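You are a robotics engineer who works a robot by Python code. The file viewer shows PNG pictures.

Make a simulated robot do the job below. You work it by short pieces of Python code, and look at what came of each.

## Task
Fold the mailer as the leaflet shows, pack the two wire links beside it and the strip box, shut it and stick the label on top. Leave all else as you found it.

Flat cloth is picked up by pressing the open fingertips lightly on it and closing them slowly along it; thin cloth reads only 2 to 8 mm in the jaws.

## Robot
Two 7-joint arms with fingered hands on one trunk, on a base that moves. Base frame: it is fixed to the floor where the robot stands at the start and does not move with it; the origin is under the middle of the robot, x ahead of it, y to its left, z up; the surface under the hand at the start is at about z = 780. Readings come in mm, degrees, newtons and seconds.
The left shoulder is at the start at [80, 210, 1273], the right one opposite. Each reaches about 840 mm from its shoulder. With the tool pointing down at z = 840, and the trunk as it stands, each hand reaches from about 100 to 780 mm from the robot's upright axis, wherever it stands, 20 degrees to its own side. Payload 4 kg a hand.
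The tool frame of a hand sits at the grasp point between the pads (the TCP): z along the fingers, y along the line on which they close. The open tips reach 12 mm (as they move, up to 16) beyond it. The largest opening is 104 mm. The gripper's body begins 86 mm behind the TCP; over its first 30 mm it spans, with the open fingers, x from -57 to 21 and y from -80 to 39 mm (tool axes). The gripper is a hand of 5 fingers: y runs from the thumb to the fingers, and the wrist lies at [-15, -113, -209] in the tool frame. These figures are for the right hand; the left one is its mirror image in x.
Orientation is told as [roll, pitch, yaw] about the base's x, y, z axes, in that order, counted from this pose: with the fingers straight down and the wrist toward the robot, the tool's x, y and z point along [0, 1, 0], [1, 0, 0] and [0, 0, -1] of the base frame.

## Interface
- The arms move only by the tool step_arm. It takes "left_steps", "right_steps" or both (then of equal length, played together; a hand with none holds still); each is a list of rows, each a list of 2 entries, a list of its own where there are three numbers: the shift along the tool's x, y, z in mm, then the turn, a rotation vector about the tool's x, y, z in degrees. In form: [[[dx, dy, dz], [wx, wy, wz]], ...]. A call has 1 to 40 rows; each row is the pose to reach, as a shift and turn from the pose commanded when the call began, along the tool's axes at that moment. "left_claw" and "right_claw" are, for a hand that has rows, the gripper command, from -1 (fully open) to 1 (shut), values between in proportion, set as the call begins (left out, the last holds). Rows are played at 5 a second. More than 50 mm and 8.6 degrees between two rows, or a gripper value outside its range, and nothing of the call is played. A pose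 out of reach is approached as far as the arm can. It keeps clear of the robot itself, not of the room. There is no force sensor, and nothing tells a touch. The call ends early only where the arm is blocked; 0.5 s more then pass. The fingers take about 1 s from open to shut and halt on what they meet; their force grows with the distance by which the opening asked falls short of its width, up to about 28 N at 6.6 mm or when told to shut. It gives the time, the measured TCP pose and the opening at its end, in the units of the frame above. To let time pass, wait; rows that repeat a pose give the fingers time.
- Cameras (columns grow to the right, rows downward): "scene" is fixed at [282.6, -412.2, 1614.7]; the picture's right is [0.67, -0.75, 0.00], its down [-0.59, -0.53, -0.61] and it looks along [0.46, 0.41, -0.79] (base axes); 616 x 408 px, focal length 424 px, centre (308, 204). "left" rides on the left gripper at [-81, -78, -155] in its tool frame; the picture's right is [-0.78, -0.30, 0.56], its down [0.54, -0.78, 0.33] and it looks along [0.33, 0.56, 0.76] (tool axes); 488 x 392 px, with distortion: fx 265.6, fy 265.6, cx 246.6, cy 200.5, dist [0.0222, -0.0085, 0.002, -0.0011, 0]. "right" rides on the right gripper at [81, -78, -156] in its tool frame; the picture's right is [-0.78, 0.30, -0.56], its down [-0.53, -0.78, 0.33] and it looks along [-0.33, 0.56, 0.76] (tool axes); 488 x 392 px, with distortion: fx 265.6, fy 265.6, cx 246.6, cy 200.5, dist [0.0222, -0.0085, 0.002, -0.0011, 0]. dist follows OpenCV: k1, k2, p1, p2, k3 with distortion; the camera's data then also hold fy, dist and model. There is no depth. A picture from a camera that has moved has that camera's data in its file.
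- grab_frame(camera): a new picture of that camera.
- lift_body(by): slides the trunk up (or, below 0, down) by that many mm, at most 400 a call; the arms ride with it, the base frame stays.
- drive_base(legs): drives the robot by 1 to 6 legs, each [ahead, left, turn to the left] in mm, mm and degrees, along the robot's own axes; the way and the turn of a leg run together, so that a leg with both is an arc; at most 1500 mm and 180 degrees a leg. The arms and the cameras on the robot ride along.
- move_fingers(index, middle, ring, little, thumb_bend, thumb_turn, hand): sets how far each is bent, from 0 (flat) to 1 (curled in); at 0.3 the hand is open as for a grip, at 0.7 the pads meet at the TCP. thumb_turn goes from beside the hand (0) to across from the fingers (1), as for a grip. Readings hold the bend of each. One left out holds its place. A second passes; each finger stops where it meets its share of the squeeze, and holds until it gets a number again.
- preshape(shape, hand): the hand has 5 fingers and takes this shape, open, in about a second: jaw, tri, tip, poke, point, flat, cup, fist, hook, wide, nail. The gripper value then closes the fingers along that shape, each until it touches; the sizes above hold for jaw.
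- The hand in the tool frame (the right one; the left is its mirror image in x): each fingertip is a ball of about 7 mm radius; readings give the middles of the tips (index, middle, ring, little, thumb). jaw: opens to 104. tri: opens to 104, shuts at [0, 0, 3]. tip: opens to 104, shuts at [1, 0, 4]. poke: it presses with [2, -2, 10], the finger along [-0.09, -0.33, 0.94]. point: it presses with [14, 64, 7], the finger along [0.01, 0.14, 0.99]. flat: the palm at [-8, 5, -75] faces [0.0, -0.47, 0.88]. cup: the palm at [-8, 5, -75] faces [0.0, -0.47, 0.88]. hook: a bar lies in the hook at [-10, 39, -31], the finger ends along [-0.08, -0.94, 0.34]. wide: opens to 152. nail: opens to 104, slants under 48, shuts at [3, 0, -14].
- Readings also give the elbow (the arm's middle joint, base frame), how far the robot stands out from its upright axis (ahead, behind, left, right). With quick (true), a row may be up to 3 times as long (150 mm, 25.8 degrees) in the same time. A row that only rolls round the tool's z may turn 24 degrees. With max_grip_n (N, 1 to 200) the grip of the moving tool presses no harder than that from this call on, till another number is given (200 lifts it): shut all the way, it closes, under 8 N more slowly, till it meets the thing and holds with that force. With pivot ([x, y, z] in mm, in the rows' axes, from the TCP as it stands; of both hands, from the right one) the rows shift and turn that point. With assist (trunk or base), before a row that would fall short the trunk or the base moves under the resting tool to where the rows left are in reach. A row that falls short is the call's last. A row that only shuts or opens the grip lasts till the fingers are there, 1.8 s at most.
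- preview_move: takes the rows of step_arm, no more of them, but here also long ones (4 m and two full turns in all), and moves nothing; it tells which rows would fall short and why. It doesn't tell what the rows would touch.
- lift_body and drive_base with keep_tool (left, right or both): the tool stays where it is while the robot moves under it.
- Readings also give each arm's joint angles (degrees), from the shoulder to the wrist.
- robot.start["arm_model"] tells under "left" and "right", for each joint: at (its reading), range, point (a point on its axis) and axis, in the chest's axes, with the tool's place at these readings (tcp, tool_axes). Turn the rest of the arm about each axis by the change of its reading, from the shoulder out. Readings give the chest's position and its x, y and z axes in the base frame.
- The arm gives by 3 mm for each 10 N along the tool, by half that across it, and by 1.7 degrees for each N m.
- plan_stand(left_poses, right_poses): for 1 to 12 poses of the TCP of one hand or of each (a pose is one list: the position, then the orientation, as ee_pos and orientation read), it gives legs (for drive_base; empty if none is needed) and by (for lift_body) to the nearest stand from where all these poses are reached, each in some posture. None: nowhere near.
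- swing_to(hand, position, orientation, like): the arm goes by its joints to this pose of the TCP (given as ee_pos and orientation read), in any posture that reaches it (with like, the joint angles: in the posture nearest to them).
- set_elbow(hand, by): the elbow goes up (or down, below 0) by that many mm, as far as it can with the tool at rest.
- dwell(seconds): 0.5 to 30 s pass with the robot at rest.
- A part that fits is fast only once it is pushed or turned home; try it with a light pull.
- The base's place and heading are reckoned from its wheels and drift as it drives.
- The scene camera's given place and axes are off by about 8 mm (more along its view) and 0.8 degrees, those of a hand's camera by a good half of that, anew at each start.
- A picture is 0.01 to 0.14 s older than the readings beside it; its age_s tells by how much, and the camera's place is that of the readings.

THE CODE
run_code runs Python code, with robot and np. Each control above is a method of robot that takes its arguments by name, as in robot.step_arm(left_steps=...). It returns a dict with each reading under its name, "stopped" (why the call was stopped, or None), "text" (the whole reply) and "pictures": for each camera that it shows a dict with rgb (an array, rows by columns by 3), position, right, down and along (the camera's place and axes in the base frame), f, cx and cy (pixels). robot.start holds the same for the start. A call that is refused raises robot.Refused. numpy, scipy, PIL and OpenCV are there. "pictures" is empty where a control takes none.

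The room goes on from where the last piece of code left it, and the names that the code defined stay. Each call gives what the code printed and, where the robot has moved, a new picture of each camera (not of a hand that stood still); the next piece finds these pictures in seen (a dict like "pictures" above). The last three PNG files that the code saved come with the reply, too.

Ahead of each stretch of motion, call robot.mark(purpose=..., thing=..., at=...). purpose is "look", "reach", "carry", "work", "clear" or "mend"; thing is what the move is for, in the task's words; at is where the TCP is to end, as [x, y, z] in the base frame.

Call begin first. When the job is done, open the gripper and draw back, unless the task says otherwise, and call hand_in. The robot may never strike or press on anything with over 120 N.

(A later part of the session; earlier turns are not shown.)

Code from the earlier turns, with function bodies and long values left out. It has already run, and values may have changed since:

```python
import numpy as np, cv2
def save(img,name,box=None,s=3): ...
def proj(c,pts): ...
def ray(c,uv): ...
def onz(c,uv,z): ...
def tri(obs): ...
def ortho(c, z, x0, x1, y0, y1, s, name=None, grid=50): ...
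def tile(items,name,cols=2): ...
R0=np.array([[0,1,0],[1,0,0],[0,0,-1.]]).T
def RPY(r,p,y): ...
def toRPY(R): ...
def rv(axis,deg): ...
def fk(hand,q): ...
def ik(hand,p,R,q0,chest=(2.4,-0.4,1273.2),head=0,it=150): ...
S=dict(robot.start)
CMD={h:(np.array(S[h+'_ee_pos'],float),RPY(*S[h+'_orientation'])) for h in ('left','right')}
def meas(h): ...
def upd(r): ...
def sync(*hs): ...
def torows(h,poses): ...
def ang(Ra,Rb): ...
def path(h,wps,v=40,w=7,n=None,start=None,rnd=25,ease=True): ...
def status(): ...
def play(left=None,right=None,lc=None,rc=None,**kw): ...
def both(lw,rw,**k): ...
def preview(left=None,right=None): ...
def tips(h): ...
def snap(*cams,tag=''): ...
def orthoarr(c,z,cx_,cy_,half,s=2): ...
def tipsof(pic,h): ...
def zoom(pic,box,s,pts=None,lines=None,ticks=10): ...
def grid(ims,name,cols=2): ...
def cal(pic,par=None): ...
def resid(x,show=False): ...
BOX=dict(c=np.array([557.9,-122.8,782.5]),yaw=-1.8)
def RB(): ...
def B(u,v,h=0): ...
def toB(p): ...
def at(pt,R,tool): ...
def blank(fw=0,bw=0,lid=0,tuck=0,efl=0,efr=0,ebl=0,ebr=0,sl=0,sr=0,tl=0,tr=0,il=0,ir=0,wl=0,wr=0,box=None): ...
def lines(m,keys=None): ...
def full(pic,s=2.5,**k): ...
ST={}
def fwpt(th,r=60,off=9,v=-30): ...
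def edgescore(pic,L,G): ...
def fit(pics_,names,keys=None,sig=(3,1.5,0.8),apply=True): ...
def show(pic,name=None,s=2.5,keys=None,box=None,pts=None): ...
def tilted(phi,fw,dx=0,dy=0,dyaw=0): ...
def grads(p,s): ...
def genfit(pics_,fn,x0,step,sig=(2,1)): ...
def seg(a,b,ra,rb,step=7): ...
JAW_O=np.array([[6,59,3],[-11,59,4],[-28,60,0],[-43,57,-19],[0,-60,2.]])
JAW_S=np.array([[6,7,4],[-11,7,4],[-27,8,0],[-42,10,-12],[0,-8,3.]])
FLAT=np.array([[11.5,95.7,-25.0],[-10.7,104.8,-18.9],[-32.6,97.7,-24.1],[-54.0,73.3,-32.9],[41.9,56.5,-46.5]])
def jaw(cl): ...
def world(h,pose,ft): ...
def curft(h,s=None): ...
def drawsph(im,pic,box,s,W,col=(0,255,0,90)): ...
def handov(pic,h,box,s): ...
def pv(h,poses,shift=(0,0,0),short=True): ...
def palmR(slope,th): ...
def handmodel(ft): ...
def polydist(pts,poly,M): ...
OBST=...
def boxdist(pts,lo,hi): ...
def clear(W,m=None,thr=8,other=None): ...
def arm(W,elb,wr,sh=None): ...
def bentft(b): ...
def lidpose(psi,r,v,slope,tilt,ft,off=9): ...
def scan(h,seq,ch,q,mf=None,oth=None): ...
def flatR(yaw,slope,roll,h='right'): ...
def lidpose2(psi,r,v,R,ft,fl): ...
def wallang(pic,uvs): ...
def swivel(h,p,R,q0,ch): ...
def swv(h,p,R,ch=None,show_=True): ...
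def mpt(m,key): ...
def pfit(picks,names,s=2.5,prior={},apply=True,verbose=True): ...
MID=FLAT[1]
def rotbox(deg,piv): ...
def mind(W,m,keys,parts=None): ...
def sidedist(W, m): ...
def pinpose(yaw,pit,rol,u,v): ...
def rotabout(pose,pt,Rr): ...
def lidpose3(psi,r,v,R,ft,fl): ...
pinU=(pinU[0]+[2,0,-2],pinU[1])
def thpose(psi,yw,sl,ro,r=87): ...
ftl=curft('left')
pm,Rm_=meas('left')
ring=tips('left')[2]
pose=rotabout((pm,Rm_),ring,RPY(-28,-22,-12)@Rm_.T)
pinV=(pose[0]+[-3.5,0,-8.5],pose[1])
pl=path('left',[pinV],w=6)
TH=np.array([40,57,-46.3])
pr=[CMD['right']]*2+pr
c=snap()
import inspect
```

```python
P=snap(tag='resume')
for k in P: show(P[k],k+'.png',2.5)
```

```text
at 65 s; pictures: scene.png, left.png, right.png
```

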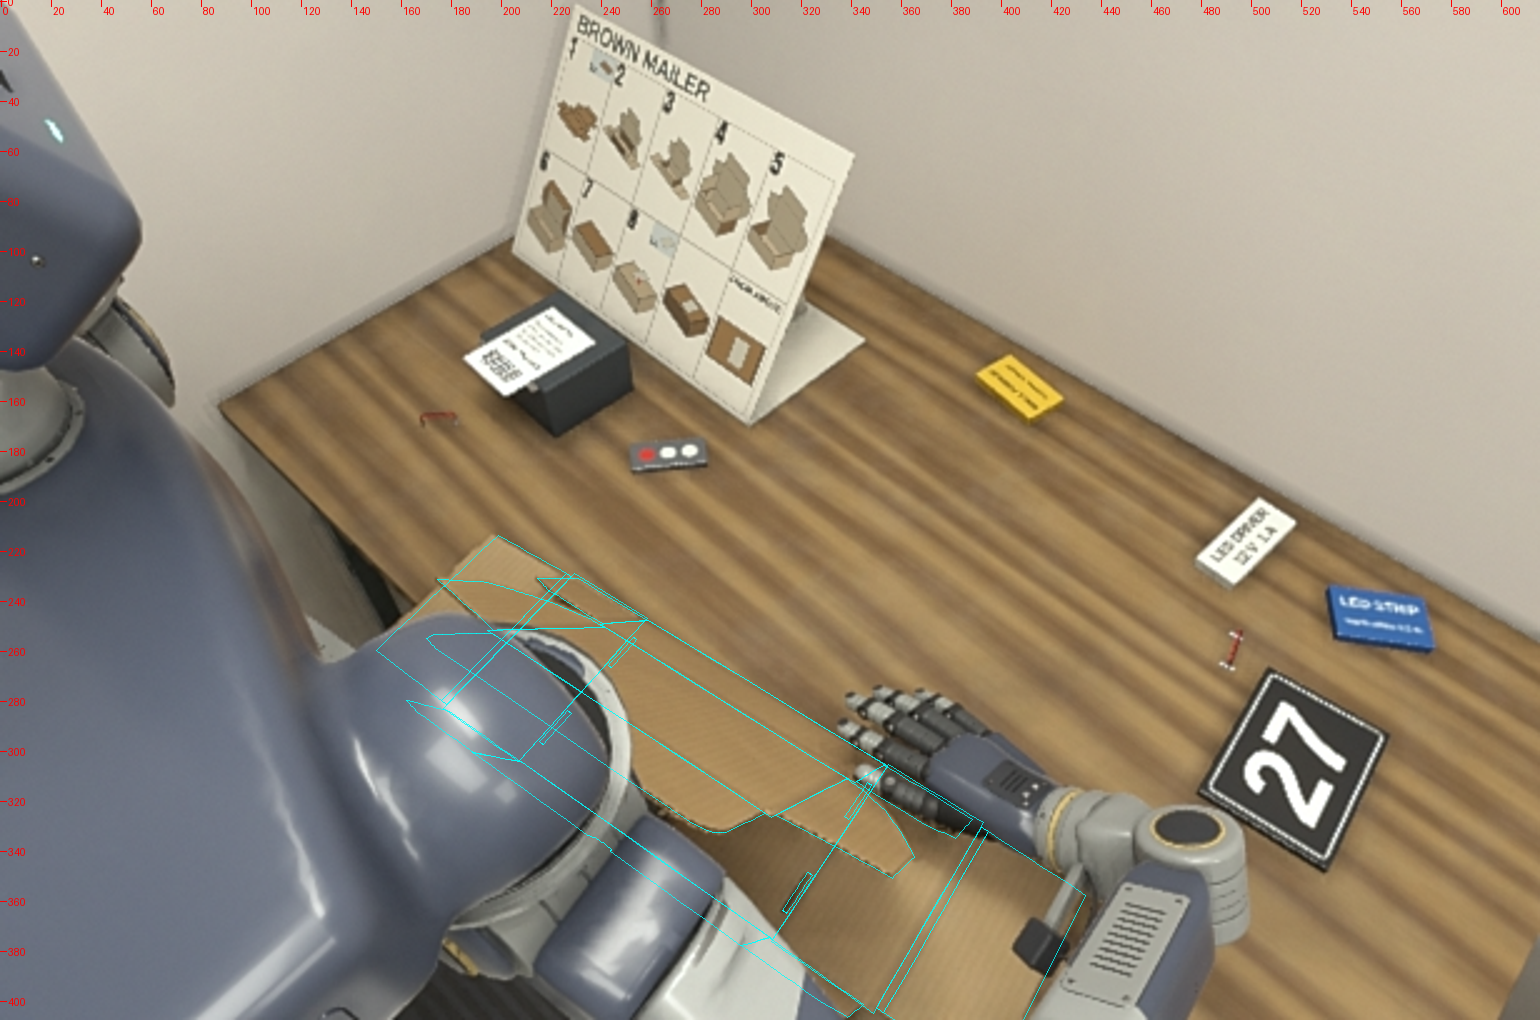

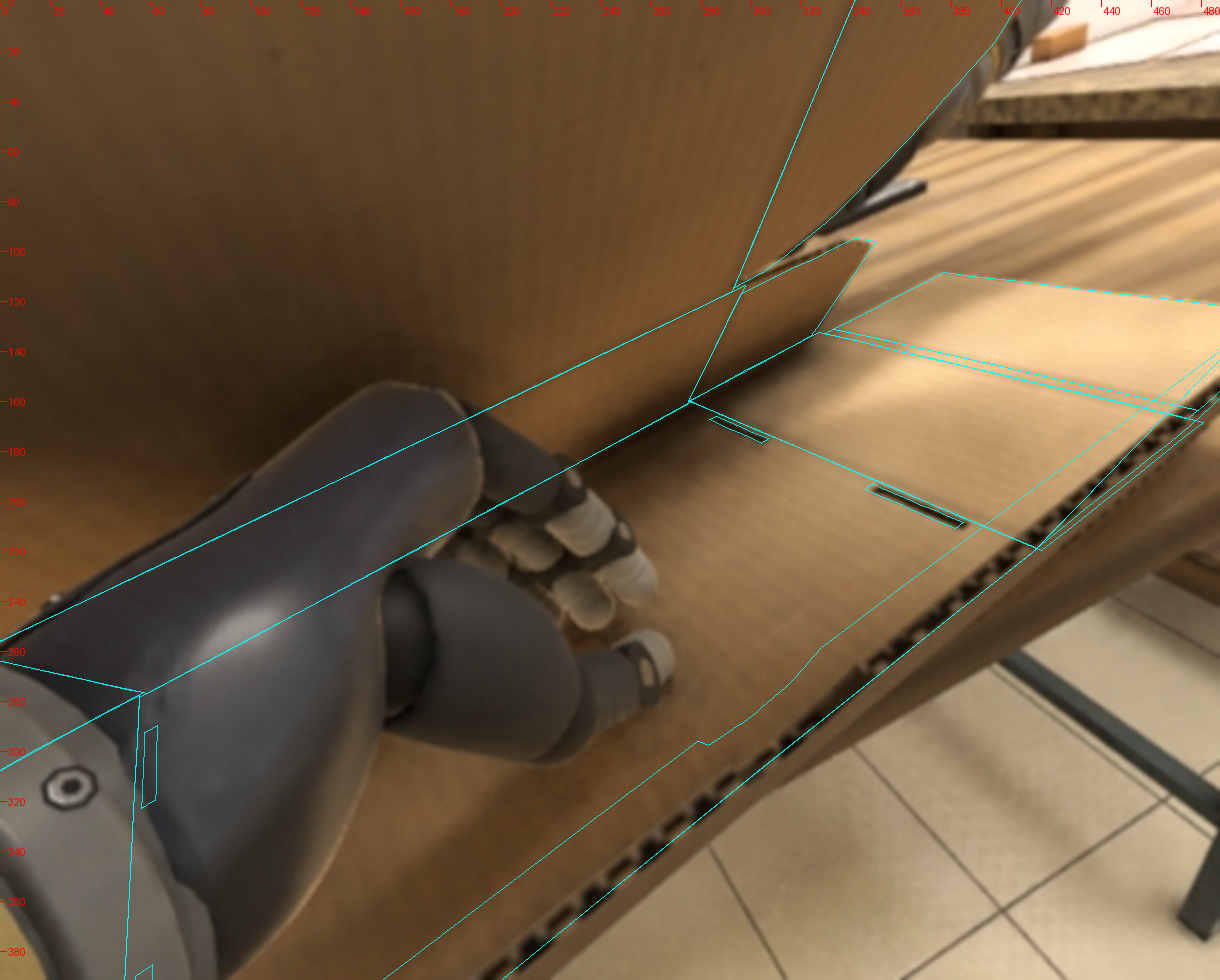

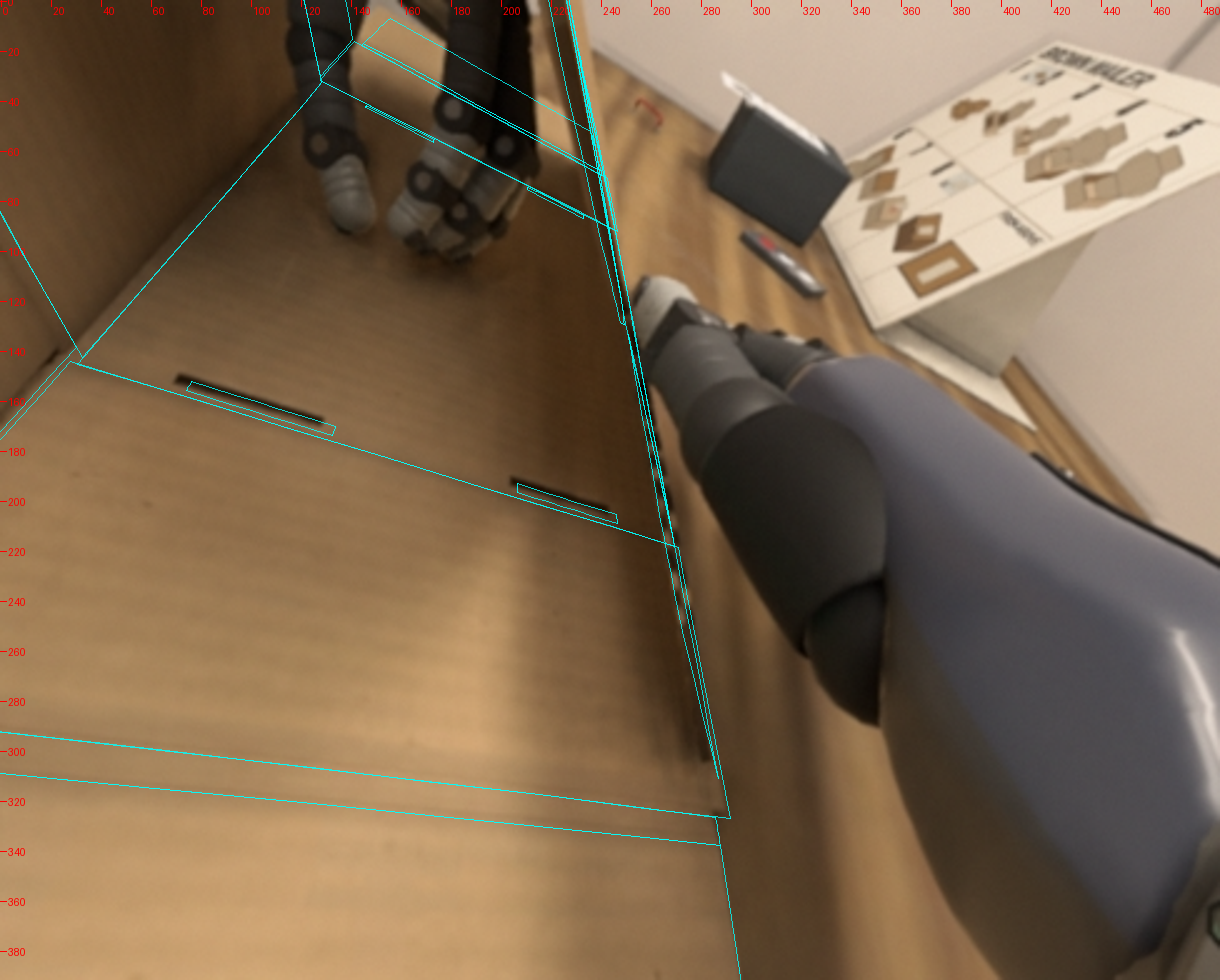

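```python
for n,p in (('pinU',pinU),('pinV',pinV),('CMDl',CMD['left']),('CMDr',CMD['right'])):
    print(n,np.round(p[0],1),np.round(toRPY(p[1]),1))
for psi in (129,110,90,75,65):
    p=thpose(psi,87,9,10,88); print(psi,np.round(p[0],1),np.round(toRPY(p[1]),1))
print(tips('left'),tips('right'))
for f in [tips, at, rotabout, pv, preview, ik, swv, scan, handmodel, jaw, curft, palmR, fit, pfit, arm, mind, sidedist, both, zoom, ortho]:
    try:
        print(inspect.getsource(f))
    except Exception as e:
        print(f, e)
print(OBST)
```

```text
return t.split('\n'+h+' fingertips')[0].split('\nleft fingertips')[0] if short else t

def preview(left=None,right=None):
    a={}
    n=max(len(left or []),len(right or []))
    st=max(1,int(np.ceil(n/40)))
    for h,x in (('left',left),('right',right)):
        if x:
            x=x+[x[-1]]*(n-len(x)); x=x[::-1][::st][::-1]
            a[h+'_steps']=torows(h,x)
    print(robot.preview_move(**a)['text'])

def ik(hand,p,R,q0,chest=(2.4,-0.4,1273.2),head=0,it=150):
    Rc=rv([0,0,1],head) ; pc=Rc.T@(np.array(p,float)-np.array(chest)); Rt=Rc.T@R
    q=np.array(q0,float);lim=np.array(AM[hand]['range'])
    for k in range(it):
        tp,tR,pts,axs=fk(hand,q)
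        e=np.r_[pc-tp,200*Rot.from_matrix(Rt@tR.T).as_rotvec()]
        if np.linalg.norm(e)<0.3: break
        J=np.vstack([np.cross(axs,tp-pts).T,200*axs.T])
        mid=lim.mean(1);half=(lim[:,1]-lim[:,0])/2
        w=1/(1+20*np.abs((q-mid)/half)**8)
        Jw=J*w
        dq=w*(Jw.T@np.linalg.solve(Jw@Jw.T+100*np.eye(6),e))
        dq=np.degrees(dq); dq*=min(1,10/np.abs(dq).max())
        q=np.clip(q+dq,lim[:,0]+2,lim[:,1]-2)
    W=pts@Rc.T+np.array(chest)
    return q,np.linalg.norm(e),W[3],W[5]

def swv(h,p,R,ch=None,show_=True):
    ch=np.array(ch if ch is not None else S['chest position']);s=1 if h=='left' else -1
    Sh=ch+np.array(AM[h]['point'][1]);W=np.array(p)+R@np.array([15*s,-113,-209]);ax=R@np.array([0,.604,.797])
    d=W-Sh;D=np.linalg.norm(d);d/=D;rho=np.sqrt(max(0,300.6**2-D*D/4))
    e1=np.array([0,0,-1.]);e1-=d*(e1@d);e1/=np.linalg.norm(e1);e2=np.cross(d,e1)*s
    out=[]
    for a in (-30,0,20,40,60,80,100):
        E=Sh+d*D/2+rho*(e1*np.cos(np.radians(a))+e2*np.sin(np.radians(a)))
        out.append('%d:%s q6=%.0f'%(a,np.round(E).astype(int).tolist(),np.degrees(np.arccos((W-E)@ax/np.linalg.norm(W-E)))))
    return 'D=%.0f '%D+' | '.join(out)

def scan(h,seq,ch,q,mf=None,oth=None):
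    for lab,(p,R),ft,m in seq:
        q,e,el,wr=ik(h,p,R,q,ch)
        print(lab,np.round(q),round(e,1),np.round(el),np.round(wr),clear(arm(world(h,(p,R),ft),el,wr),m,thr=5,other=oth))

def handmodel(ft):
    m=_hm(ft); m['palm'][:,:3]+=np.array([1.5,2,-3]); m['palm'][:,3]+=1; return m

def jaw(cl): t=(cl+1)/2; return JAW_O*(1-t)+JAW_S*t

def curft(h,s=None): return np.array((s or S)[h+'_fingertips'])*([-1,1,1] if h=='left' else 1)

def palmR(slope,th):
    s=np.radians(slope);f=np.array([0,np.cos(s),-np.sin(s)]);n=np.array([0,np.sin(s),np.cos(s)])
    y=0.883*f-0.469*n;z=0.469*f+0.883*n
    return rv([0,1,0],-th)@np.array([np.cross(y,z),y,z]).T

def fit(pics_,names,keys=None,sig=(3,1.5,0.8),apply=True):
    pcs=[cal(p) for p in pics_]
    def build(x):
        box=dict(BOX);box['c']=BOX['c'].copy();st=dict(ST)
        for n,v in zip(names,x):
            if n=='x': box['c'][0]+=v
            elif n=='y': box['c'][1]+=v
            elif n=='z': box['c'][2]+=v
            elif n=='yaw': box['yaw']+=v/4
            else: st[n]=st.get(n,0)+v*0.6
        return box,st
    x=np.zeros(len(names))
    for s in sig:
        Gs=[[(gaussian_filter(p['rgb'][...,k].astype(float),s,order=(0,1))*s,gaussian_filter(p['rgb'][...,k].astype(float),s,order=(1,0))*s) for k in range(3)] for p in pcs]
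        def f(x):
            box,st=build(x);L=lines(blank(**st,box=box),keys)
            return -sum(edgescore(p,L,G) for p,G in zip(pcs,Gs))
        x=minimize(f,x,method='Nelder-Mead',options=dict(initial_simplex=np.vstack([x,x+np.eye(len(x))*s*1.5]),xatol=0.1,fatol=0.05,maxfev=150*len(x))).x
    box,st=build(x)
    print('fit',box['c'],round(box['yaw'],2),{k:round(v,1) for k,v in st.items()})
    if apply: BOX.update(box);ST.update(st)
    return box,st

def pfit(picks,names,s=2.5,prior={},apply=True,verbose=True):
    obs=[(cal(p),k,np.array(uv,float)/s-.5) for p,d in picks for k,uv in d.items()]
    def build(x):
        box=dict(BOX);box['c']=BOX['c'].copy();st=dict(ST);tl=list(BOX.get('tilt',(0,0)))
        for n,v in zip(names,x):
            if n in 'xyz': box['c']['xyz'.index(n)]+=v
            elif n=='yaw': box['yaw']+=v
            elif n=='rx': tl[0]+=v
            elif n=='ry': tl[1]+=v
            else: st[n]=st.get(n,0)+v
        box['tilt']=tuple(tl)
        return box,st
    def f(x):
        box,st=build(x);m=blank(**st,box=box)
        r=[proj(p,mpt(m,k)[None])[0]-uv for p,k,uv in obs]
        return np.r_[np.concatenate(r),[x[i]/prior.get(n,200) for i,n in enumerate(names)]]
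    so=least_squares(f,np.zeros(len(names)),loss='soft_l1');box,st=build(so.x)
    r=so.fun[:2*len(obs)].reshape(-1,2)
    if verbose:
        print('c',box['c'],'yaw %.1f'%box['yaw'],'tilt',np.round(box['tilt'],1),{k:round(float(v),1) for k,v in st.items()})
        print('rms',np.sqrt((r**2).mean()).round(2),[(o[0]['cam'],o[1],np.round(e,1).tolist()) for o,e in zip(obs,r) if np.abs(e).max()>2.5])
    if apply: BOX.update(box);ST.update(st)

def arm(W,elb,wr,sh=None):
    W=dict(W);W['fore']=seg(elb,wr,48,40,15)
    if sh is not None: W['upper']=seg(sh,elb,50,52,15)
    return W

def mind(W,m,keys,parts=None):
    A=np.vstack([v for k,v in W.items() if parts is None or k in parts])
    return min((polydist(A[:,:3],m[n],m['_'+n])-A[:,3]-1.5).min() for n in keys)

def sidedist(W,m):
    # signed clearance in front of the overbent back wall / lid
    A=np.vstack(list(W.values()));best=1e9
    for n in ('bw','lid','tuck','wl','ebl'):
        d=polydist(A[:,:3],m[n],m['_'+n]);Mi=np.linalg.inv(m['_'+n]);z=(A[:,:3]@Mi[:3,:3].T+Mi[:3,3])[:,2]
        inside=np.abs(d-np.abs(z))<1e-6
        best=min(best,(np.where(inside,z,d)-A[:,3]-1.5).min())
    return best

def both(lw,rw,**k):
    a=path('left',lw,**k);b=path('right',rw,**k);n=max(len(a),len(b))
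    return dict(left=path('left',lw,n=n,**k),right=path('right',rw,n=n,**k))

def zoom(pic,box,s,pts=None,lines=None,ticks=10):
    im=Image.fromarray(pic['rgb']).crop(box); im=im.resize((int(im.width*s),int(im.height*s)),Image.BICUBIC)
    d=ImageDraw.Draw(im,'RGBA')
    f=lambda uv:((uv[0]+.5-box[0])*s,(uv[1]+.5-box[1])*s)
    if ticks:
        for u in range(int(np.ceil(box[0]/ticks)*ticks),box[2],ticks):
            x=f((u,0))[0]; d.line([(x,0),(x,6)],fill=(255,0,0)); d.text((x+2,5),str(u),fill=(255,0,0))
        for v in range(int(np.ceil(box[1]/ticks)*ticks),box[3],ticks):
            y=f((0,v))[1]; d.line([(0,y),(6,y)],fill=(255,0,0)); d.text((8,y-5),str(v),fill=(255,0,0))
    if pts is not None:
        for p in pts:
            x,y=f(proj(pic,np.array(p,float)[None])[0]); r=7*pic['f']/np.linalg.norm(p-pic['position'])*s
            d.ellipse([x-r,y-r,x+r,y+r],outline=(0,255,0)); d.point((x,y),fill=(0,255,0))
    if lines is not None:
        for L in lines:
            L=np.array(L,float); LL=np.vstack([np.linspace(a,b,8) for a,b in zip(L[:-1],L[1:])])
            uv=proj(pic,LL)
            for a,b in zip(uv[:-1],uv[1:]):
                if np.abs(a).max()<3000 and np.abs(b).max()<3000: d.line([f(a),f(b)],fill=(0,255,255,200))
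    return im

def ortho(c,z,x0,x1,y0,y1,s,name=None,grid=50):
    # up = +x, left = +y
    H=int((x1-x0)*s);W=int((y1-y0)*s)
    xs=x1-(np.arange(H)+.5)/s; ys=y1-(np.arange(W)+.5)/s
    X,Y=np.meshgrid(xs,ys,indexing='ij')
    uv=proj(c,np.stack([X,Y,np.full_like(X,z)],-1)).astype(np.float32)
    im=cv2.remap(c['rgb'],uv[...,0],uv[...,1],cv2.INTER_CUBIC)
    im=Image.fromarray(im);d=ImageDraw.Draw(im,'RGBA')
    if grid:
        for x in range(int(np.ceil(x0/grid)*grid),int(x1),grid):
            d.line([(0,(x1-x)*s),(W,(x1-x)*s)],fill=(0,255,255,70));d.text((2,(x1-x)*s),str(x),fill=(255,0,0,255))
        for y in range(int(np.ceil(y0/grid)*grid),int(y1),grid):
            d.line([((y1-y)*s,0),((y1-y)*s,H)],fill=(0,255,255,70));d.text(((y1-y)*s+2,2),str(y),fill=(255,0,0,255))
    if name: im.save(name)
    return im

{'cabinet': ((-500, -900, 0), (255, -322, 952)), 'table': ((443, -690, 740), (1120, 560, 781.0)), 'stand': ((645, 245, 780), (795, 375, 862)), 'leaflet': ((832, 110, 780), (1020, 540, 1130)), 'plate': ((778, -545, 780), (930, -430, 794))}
at 65 s; pictures: none, as the robot has not moved
```

```python
for n,p in (('pinU',pinU),('pinV',pinV),('CMDl',CMD['left']),('CMDr',CMD['right'])):
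    print(n,np.round(p[0],1),np.round(toRPY(p[1]),1))
for psi in (129,110,90,75,65):
    p=thpose(psi,87,9,10,88); print(psi,np.round(p[0],1),np.round(toRPY(p[1]),1))
print(tips('left'),tips('right'))
print(FLAT,TH,MID,JAW_O,JAW_S)
```

```text
pinU [ 485.2 -131.5  790.2] [-19.   0. -26.]
pinV [ 486.7 -134.7  791.4] [-28. -22. -12.]
CMDl [ 486.7 -134.7  791.4] [-28. -22. -12.]
CMDr [ 597.8 -283.7  787.7] [ 10.4 -18.6  82.1]
129 [ 601.4 -284.8  787.7] [ 10.4 -18.6  82.1]
110 [ 627.8 -281.4  799.7] [ 10.4 -18.6  82.1]
90 [ 658.1 -277.6  802.3] [ 10.4 -18.6  82.1]
75 [ 680.5 -274.7  797.3] [ 10.4 -18.6  82.1]
65 [ 694.3 -272.9  790.7] [ 10.4 -18.6  82.1]
[[ 499.07 -143.33  802.13]
 [ 505.38 -130.95  795.67]
 [ 515.8  -116.41  792.13]
 [ 515.82  -96.17  795.46]
 [ 479.08 -135.25  793.59]] [[ 602.31 -201.98  840.85]
 [ 626.31 -190.83  839.75]
 [ 647.03 -202.68  837.51]
 [ 666.84 -229.33  837.17]
 [ 574.29 -242.72  857.78]]
[[ 11.5  95.7 -25. ]
 [-10.7 104.8 -18.9]
 [-32.6  97.7 -24.1]
 [-54.   73.3 -32.9]
 [ 41.9  56.5 -46.5]] [ 40.   57.  -46.3] [-10.7 104.8 -18.9] [[  6.  59.   3.]
 [-11.  59.   4.]
 [-28.  60.   0.]
 [-43.  57. -19.]
 [  0. -60.   2.]] [[  6.   7.   4.]
 [-11.   7.   4.]
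 [-27.   8.   0.]
 [-42.  10. -12.]
 [  0.  -8.   3.]]
at 65 s; pictures: none, as the robot has not moved
```

```python
p0,R0_=CMD['right']
Rr=CMD['right'][1]
p1=p0+RB()@np.array([-0.75,0,-0.66])*4.6
wps=[(thpose(psi,87,9,10,88)[0],Rr) for psi in (122,110,98,86,74,66)]
robot.mark(purpose='work',thing='mailer back wall',at=np.round(wps[-1][0]).tolist())
pr=[(p1,Rr),(p1,Rr)]+path('right',wps,v=16,start=(p1,Rr),rnd=8)
n=len(pr)
pl=[CMD['left']]*(n-4)+path('left',[pinU],n=5)
print(n,len(pl))
ok=play(left=pl,right=pr)
status()
P=snap(tag='bw released')
ST['bw']=86;ST['lid']=0;ST['fw']=75
for k in P: show(P[k],k+'.png',2.5)
```

```text
10 11
left [ 490.1 -134.7  798.6] [-18.9  -0.8 -26.1] err [ 4.9 -3.2  8.4] dang [-0.3 -0.8 -0.1] gap 13.1 q [-77.8, -3.5, 11.4, 112.2, -11.6, -68.8, 47.0] elb [310.0, 244.7, 874.0]
right [ 690.6 -272.6  793.4] [ 10.5 -18.6  82.1] err [-2.4  0.5  1.9] dang [0.  0.1 0.1] gap 0.1 q [61.8, 66.7, -101.3, 55.3, 133.5, -80.8, -98.3] elb [438.4, -463.4, 1059.3]
t 67.3 chest [244.0, -2.2, 1173.3] [241.4, -2.4, 0.3]
at 67 s; pictures: scene, right, left, scene.png, left.png, right.png
```

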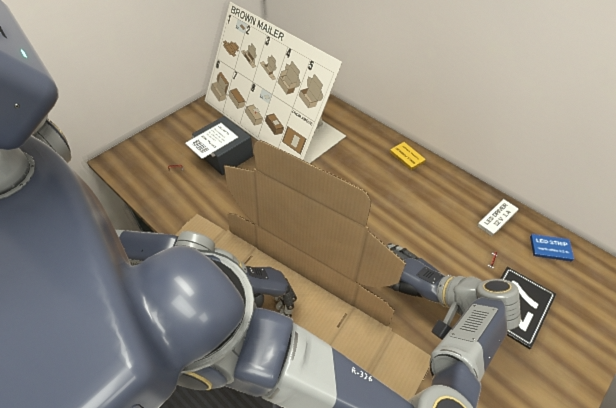

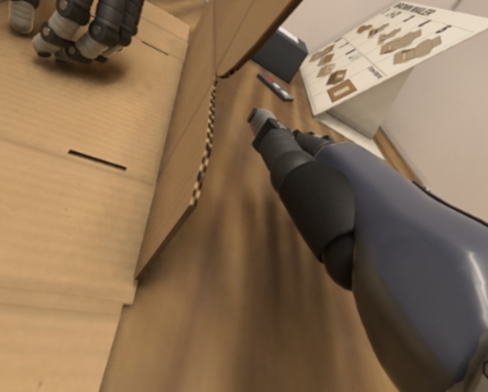

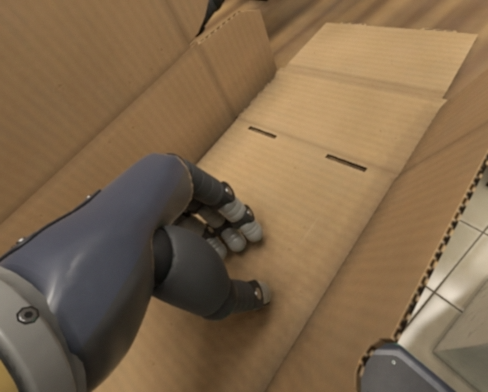

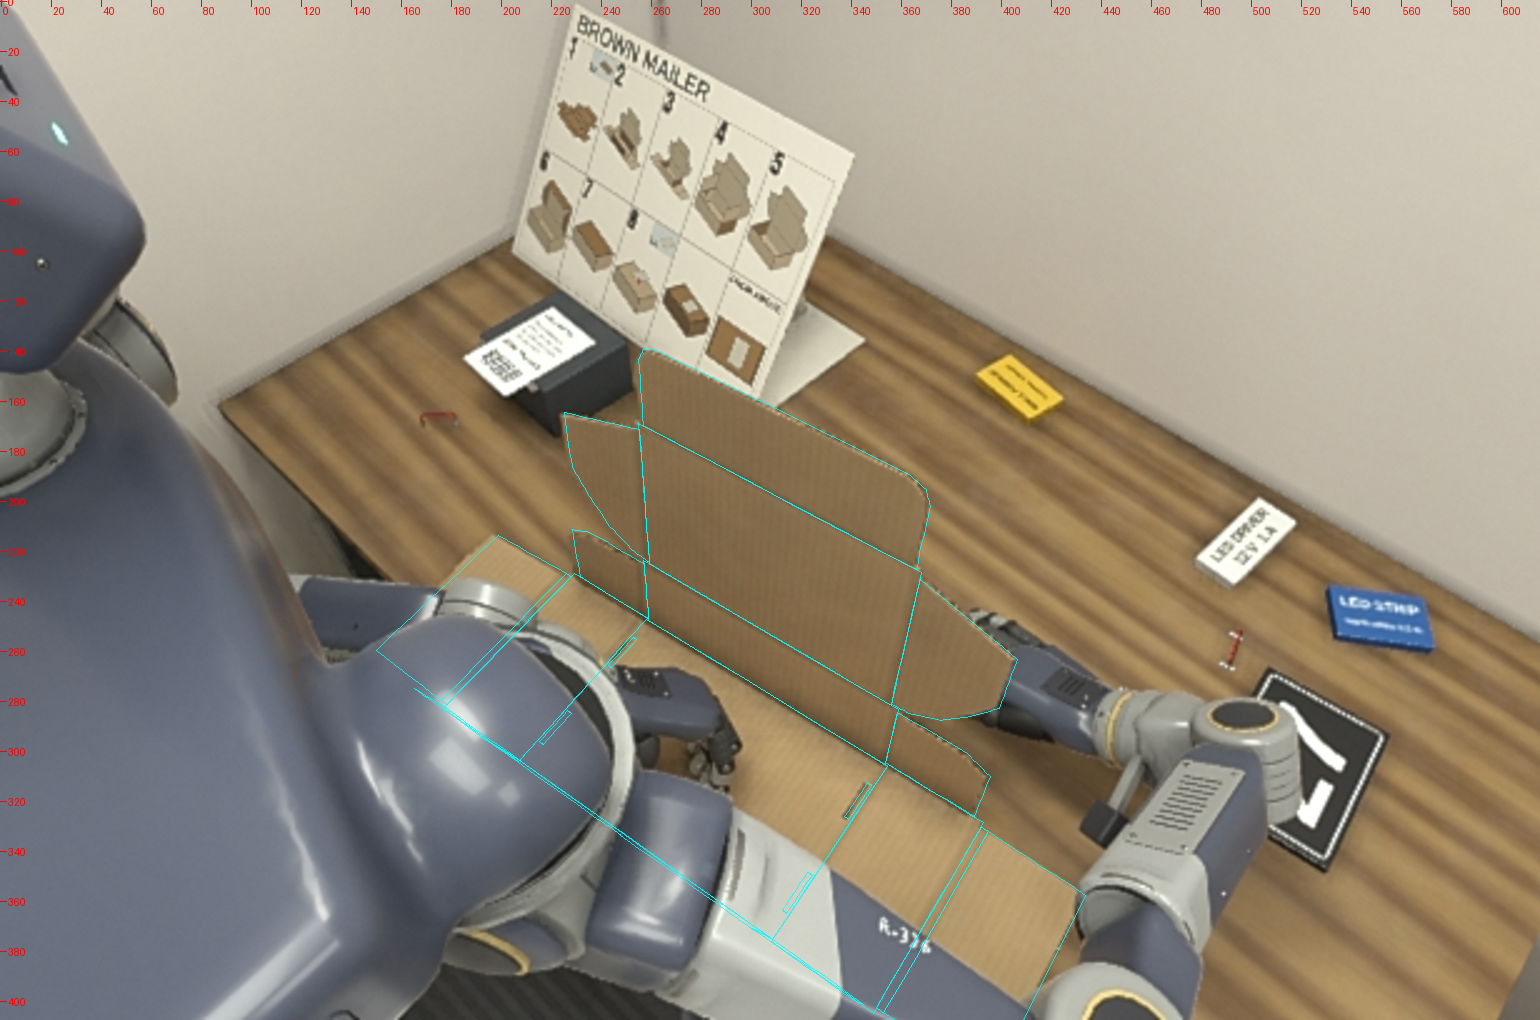

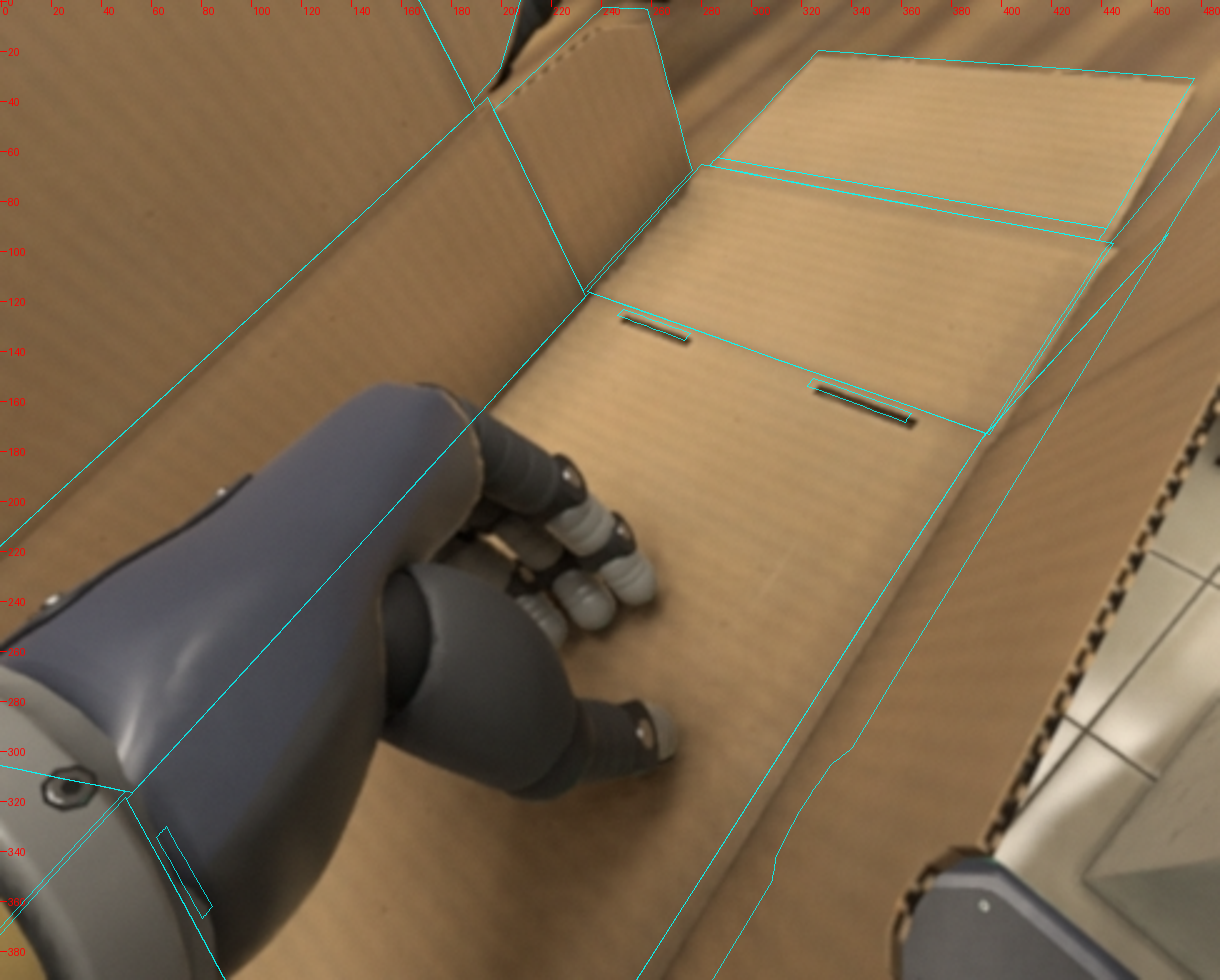

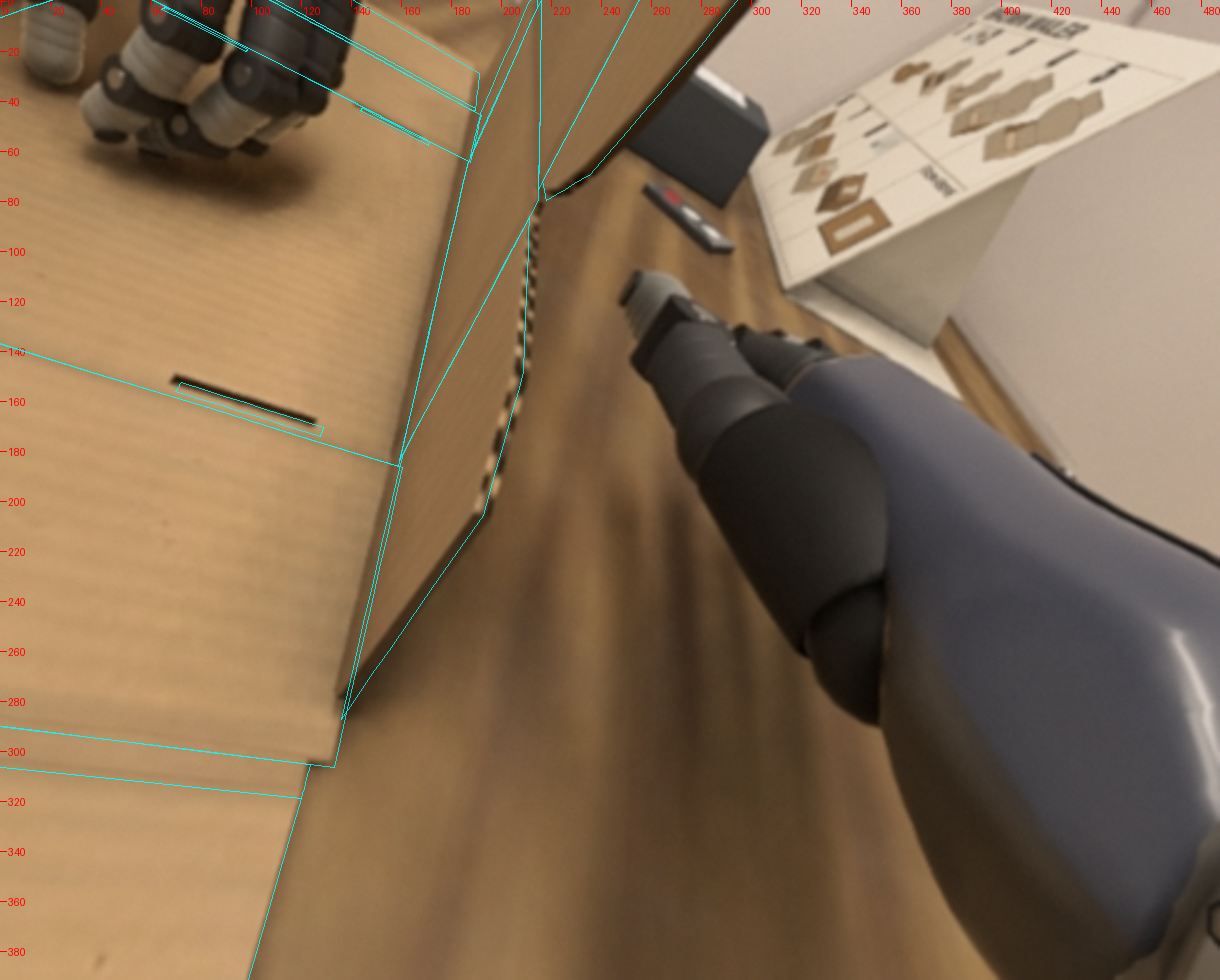

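```python
fit([P['scene'],P['right']],['x','y','yaw','bw','lid'],keys=['base','bw','lid','tuck','wr','wl','ebr','ebl','sr','ir','sl','il'])
c=cal(P['left'])
for a in (75,70,66,62,58):
    m=blank(**{**ST,'fw':a})
    print(a,np.round((proj(c,m['fw'][[2,1]])+.5)*2.5), np.round((proj(c,np.array([m['fw'][2]*.6+m['fw'][1]*.4]))+.5)*2.5))
full(P['left']).save('left.png') if full(P['left']) is not None else None
print(np.round(c['position']))
```

```text
fit [ 517.55 -113.23  782.5 ] 7.8 {'fw': 75, 'bw': np.float64(84.9), 'lid': np.float64(0.6), 'wr': 1, 'ebr': 0}
75 [[ 874.  777.]
 [1185.  243.]] [[1017.  529.]]
70 [[ 921.  812.]
 [1226.  262.]] [[1062.  555.]]
66 [[ 960.  840.]
 [1257.  278.]] [[1098.  578.]]
62 [[ 997.  869.]
 [1287.  296.]] [[1132.  601.]]
58 [[1032.  897.]
 [1315.  316.]] [[1164.  625.]]
[ 403. -123.  975.]
at 67 s; pictures: left.png
```

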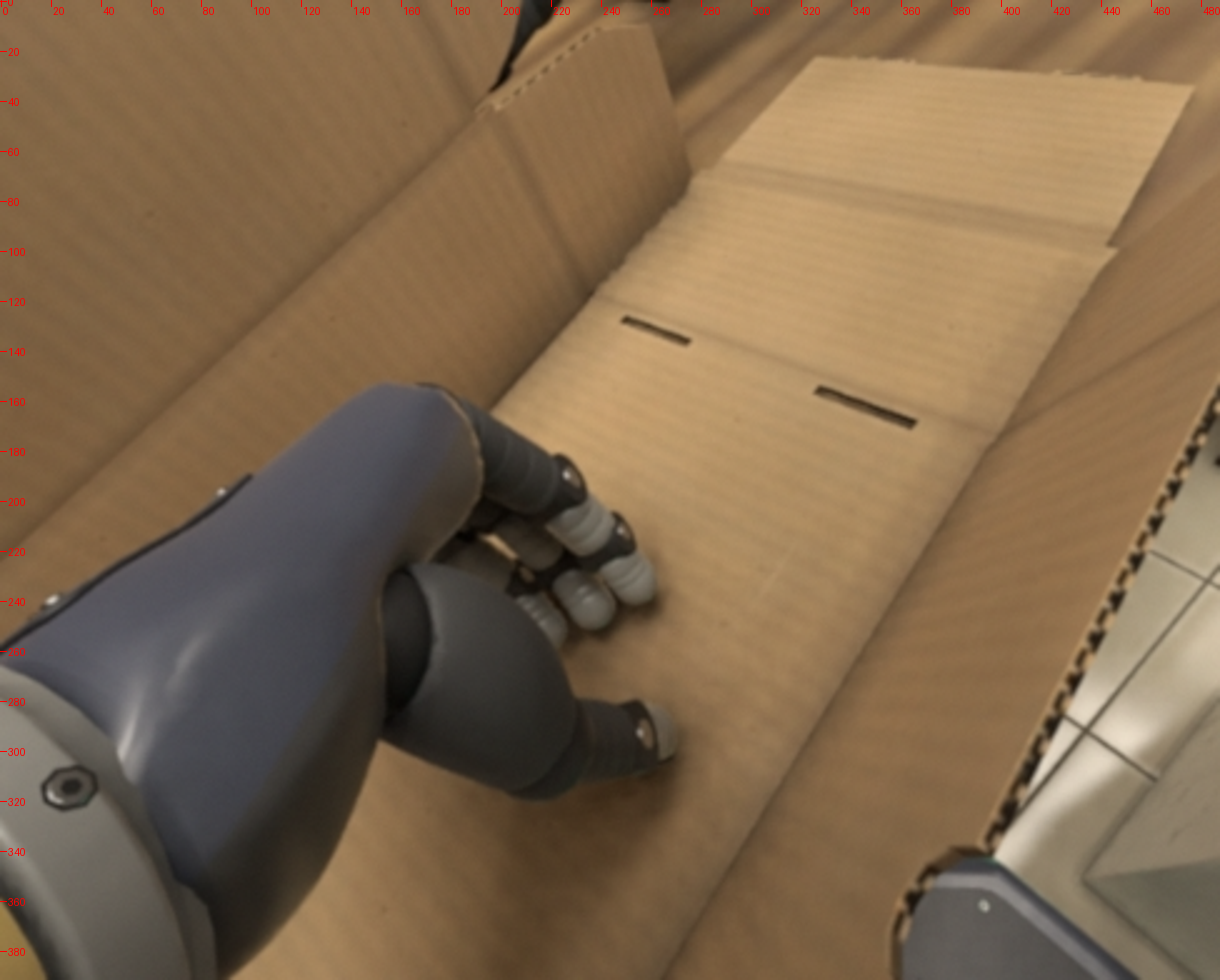

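```python
pfit([(P['left'],{'slot-11':(656,330),'slot-1-1':(866,407),('ir',1):(1194,86),('ir',2):(815,58),('sr',1):(1118,250),('fw',2):(992,848),('base',0):(995,440),('base',3):(592,295),('ebr',1):(692,172)}),
      (P['right'],{'slot-11':(247,398),('sr',2):(331,765),('ebr',2):(483,515)})],['x','y','yaw','fw','bw'])
m=blank(**ST)
W=arm(world('left',meas('left'),curft('left')),np.array(S['left_elbow']) if 'left_elbow' in S else None, meas('left')[0]+meas('left')[1]@np.array([15,-113,-209]))
print(clear(W,m,thr=40))
print([k for k in S.keys()])
```

```text
c [ 518.73 -115.    782.5 ] yaw 7.8 tilt [0 0] {'fw': 62.5, 'bw': 84.7, 'lid': 0.6, 'wr': 1.0, 'ebr': 0.0}
rms 1.49 [('left', ('ir', 1), [0.7, -2.8]), ('right', 'slot-11', [-0.7, 2.6]), ('right', ('sr', 2), [-1.1, -2.6]), ('right', ('ebr', 2), [0.4, -3.0])]
index-base 6, index-TABLE 9, middle-base 1, middle-TABLE 4, ring-base -0, ring-TABLE 3, little-base 5, little-TABLE 8, thumb-base -0, thumb-fw 27, thumb-TABLE 3
['stopped', 'text', 'clock', 'left_ee_pos', 'left_orientation', 'left_finger_gap', 'left_shape', 'left_bend', 'left_fingertips', 'left_joint angles', 'left_elbow', 'right_ee_pos', 'right_orientation', 'right_finger_gap', 'right_shape', 'right_bend', 'right_fingertips', 'right_joint angles', 'right_elbow', 'trunk travel left (down, up)', 'robot x, y, heading', 'stands out', 'chest position', 'chest axes', 'pictures', 'arm_model', "left joints allow a turn about the tool's z of", "right joints allow a turn about the tool's z of"]
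at 67 s; pictures: none, as the robot has not moved
```

```python
def PR(yaw,pit,rol=0): return rv([0,0,1],yaw)@rv([0,1,0],-pit)@rv([1,0,0],rol)@R0
def touch(h,R,ft,m,key,xy,side=-1,ref=None,gap=0.0):
    """put the hand's ref point over panel point xy on the given side and slide it along the normal until it just touches"""
    M=m['_'+key];n=M[:3,2]*side;pt=(M@np.array([xy[0],xy[1],0,1]))[:3]
    ref=np.array(ft[0] if ref is None else ref,float)*([-1,1,1] if h=='left' else 1)
    d=90.
    for _ in range(60):
        pose=at(pt+n*d,R,ref);W=world(h,pose,ft)
        best=min(((polydist(v[:,:3],m[key],M)-v[:,3]-1.5).min(),k) for k,v in W.items())
        if best[0]-gap<0.1: break
        d-=best[0]-gap
    v=W[best[1]];i=(polydist(v[:,:3],m[key],M)-v[:,3]).argmin()
    loc=(np.linalg.inv(M)@np.r_[v[i,:3],1])[:3]
    return pose,best[1],loc
def armW(h,pose,ft,q,ch=None):
    ch=S['chest position'] if ch is None else ch
    q,e,el,wr=ik(h,pose[0],pose[1],q,ch,S['robot x, y, heading'][2])
    return arm(world(h,pose,ft),el,wr),q,e,el,wr
def othW(h):
    p,R=meas(h);s=1 if h=='left' else -1
    return arm(world(h,(p,R),curft(h)),np.array(S[h+'_elbow']),p+R@np.array([15*s,-113,-209]))
ftS=jaw(0.8)
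q=S['right_joint angles'];oth=othW('left')
for yw,pit,rol in ((105,35,0),(115,35,-15),(110,30,15)):
  print(yw,pit,rol)
  for a,r in ((0,62),(30,62),(60,62),(90,64),(110,68),(132,74)):
    m=blank(**{**ST,'ebr':a})
    pose,part,loc=touch('right',PR(yw,pit,rol),ftS,m,'ebr',(32,-r))
    W,q,e,el,wr=armW('right',pose,ftS,q)
    m2={k:v for k,v in m.items() if k!='ebr'}
    print(a,np.round(pose[0]),part,np.round(loc),np.round(q),round(e,1),np.round(el),np.round(wr),clear(W,m2,thr=14,other=oth))
```

```text
105 35 0
0 [ 657. -299.  809.] index [ 79. -72. -10.] [  56.   64.  -99.   35.  140. -108. -126.] 0.3 [ 461. -445. 1045.] [ 726. -501.  916.] thumb-TABLE 10
30 [ 624. -303.  812.] index [ 69. -64. -10.] [  64.   64. -101.   46.  138. -105. -124.] 0.1 [ 424. -463. 1045.] [ 693. -505.  918.] thumb-sr 10, thumb-tr 13, thumb-TABLE 13
60 [ 594. -290.  815.] middle [ 73. -46. -10.] [  72.   62. -102.   57.  135. -102. -121.] 0.2 [ 387. -471. 1038.] [ 664. -492.  921.] thumb-sr 13
90 [ 573. -271.  816.] middle [ 73. -53. -10.] [  78.   60. -103.   65.  132. -100. -117.] 0.0 [ 362. -472. 1029.] [ 643. -473.  923.] little-wr 12, palm-wr 7
110 [ 561. -253.  817.] ring [ 76. -44. -10.] [  81.   58. -103.   71.  130.  -98. -115.] 0.1 [ 347. -469. 1021.] [ 631. -455.  924.] little-wr 13, palm-wr 11
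132 [ 550. -230.  818.] little [ 51. -38.  -8.] [  83.   56. -104.   76.  127.  -95. -112.] 0.1 [ 334. -463. 1010.] [ 620. -432.  924.] 
115 35 -15
0 [ 667. -297.  809.] index [ 77. -75. -10.] [  57.   63.  -96.   36.  139. -108. -137.] 0.2 [ 453. -445. 1038.] [ 720. -505.  913.] thumb-TABLE 11
30 [ 630. -304.  813.] index [ 67. -69. -10.] [  66.   62.  -99.   46.  137. -106. -135.] 0.3 [ 412. -463. 1037.] [ 683. -513.  916.] thumb-sr 11, thumb-tr 13
60 [ 597. -292.  816.] middle [ 75. -54. -10.] [  75.   61. -100.   58.  134. -103. -132.] 0.2 [ 372. -470. 1030.] [ 650. -500.  919.] thumb-sr 14
90 [ 574. -269.  818.] middle [ 75. -62. -10.] [  81.   58. -101.   67.  131. -100. -128.] 0.1 [ 343. -467. 1018.] [ 627. -477.  921.] 
110 [ 563. -248.  818.] ring [ 81. -53. -10.] [  85.   56. -101.   73.  128.  -98. -125.] 0.2 [ 328. -461. 1007.] [ 616. -456.  922.] 
132 [ 553. -227.  819.] little [ 61. -42.  -8.] [  87.   53. -102.   78.  125.  -96. -122.] 0.1 [ 316. -454.  997.] [ 607. -435.  923.] fore-CABINET 28
110 30 15
0 [ 651. -298.  809.] index [ 32. -62.  -8.] [  40.   72. -127.   25.  159. -113. -128.] 3.5 [ 535. -407. 1091.] [ 781. -459.  927.] thumb-TABLE 11
30 [ 622. -300.  812.] index [ 69. -56. -10.] [  46.   74. -128.   37.  158. -109. -128.] 0.2 [ 514. -432. 1105.] [ 754. -462.  927.] thumb-sr 11
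60 [ 598. -292.  814.] middle [ 67. -38. -10.] [  51.   76. -129.   47.  157. -104. -126.] 0.2 [ 496. -450. 1116.] [ 731. -454.  929.] thumb-sr 13, palm-wr 10
90 [ 576. -278.  816.] ring [ 67. -31. -10.] [  55.   78. -130.   56.  156.  -99. -125.] 0.3 [ 480. -462. 1126.] [ 708. -440.  931.] ring-wr 11, little-bw 10, little-wr 8, palm-wr -6
110 [ 560. -265.  817.] little [ 71. -22. -10.] [  58.   79. -131.   63.  156.  -95. -124.] 0.0 [ 470. -469. 1131.] [ 692. -427.  932.] little-bw 11, little-wr 5, palm-bw 14, palm-wr -3
132 [ 542. -244.  819.] little [ 71. -43. -10.] [  59.   80. -131.   70.  156.  -89. -122.] 0.2 [ 462. -474. 1136.] [ 674. -406.  934.] palm-lid 14, palm-wr 6
at 67 s; pictures: none, as the robot has not moved
```

```python
q=S['right_joint angles']
EB=[]
for a,r,yw in ((-12,66,92),(0,66,93),(22,66,96),(45,66,100),(68,67,105),(90,69,110),(110,73,115),(122,77,118),(133,82,121)):
    m=blank(**{**ST,'ebr':a})
    pose,part,loc=touch('right',PR(yw,50,-8),ftS,m,'ebr',(36,-r))
    W,q,e,el,wr=armW('right',pose,ftS,q)
    m2={k:v for k,v in m.items() if k!='ebr'}
    EB.append(pose)
    print(a,np.round(pose[0]),part,np.round(loc),np.round(q),round(e,1),np.round(el),np.round(wr),clear(W,m2,thr=14,other=oth))
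# pose at which the hand takes the jaw shape
pre=(np.array([705,-312,822.]),PR(90,40,0))
for ft_ in (FLAT,jaw(-1),jaw(0),ftS):
    W,q2,e,el,wr=armW('right',pre,ft_,S['right_joint angles']);print(np.round(q2),np.round(wr),clear(W,blank(**ST),thr=20))
```

```text
-12 [ 679. -293.  808.] index [ 78. -83.  -9.] [  61.   53.  -83.   30.  141. -107. -126.] 0.2 [ 422. -427.  990.] [ 672. -527.  856.] thumb-TABLE 7
0 [ 661. -303.  810.] index [ 78. -87.  -8.] [  64.   53.  -86.   32.  141. -108. -126.] 0.3 [ 411. -434.  993.] [ 659. -536.  858.] thumb-TABLE 9
22 [ 630. -308.  813.] index [ 72. -77. -10.] [  69.   54.  -92.   38.  142. -110. -127.] 0.2 [ 391. -445.  998.] [ 640. -541.  861.] thumb-sr 9, thumb-tr 10, thumb-ir 12, thumb-TABLE 12
45 [ 600. -298.  816.] index [ 72. -78. -10.] [  74.   54.  -97.   45.  142. -110. -127.] 0.1 [ 371. -452. 1001.] [ 627. -531.  863.] thumb-sr 12
68 [ 579. -280.  817.] index [ 36. -67.  -9.] [  76.   54. -101.   51.  141. -110. -127.] 0.2 [ 364. -455. 1003.] [ 626. -509.  865.] thumb-sr 13
90 [ 567. -259.  818.] middle [ 79. -60. -10.] [  75.   54. -103.   54.  141. -109. -127.] 0.2 [ 367. -454. 1003.] [ 634. -483.  866.] 
110 [ 558. -245.  819.] ring [ 45. -44.  -8.] [  73.   55. -105.   56.  141. -109. -128.] 0.1 [ 378. -454. 1006.] [ 644. -462.  867.] 
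122 [ 551. -236.  820.] little [ 57. -38.  -8.] [  72.   55. -106.   58.  141. -109. -128.] 0.0 [ 382. -454. 1008.] [ 648. -449.  867.] 
133 [ 544. -224.  820.] little [ 57. -50.  -8.] [  71.   55. -107.   60.  140. -109. -128.] 0.2 [ 387. -453. 1007.] [ 652. -431.  868.] 
[  54.   61.  -86.   26.  140. -107. -120.] [ 720. -533.  910.] 
[  54.   61.  -86.   26.  140. -107. -120.] [ 720. -533.  910.] thumb-TABLE -7
[  54.   61.  -86.   26.  140. -107. -120.] [ 720. -533.  910.] thumb-TABLE 9
[  54.   61.  -86.   26.  140. -107. -120.] [ 720. -533.  910.]
at 67 s; pictures: none, as the robot has not moved
```

```python
EB=[]
for a,r,yw in ((-10,58,92),(0,58,93),(22,60,96),(45,62,100),(68,65,105),(90,69,110),(110,74,115),(122,78,118),(133,83,121)):
    m=blank(**{**ST,'ebr':a})
    pose,part,loc=touch('right',PR(yw,50,-8),ftS,m,'ebr',(36,-r))
    EB.append(pose); print(a,np.round(pose[0]),part,np.round(loc))
pre=(np.array([692,-288,843.]),PR(90,47,-6))
print(pv('right',path('right',[pre]+EB)))
```

```text
-10 [ 676. -287.  808.] index [ 81. -82.  -8.]
0 [ 662. -295.  810.] index [ 78. -79. -10.]
22 [ 632. -302.  813.] index [ 72. -71. -10.]
45 [ 603. -295.  815.] index [ 72. -74. -10.]
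68 [ 581. -279.  817.] index [ 36. -65.  -9.]
90 [ 567. -259.  818.] middle [ 79. -60. -10.]
110 [ 557. -244.  819.] ring [ 45. -45.  -9.]
122 [ 550. -235.  820.] little [ 57. -39.  -8.]
133 [ 543. -223.  820.] little [ 57. -51.  -9.]
every row is in reach
at 67 s; pictures: scene
```

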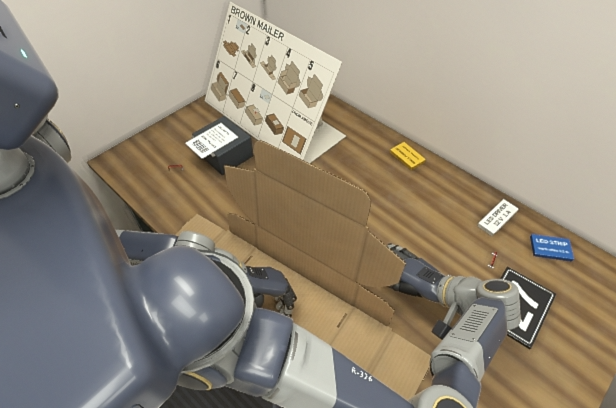

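```python
robot.mark(purpose='reach',thing='mailer back right ear',at=np.round(EB[0][0]).tolist())
ok=play(right=path('right',[pre]))
upd(robot.preshape(shape='jaw',hand='right'))
ok=ok and play(right=path('right',[(np.array([688,-288,826.]),PR(91,49,-7)),EB[0]],n=5),rc=0.8)
print(curft('right'))
robot.mark(purpose='work',thing='mailer back right ear',at=np.round(EB[-1][0]).tolist())
ok=ok and play(right=path('right',EB[1:],v=17,rnd=10))
status()
P=snap(tag='ebr over')
ST['ebr']=133
for k in P: show(P[k],k+'.png',2.5)
```

```text
[[  6.1  13.5   4. ]
 [-11.3  13.9   4.9]
 [-27.3  14.7  -0.1]
 [-43.1  18.  -12.3]
 [ -0.6 -18.9   3.4]]
left [ 490.7 -133.8  800.9] [-18.6  -1.1 -26.2] err [ 5.5 -2.3 10.7] dang [-0.1 -1.2 -0.2] gap 10.7 q [-77.8, -3.5, 11.4, 112.2, -12.0, -68.7, 46.8] elb [309.9, 245.6, 877.0]
right [ 543.  -221.6  820.9] [ -8.1 -50.2 121.3] err [-0.4  1.5  0.6] dang [0.2 0.  0.2] gap 10.1 q [73.2, 49.9, -98.4, 60.6, 132.1, -112.8, -123.0] elb [371.6, -436.2, 983.1]
t 75.7 chest [242.5, -0.2, 1173.5] [241.4, -2.4, 0.3]
at 76 s; pictures: scene, right, scene.png, left.png, right.png
```

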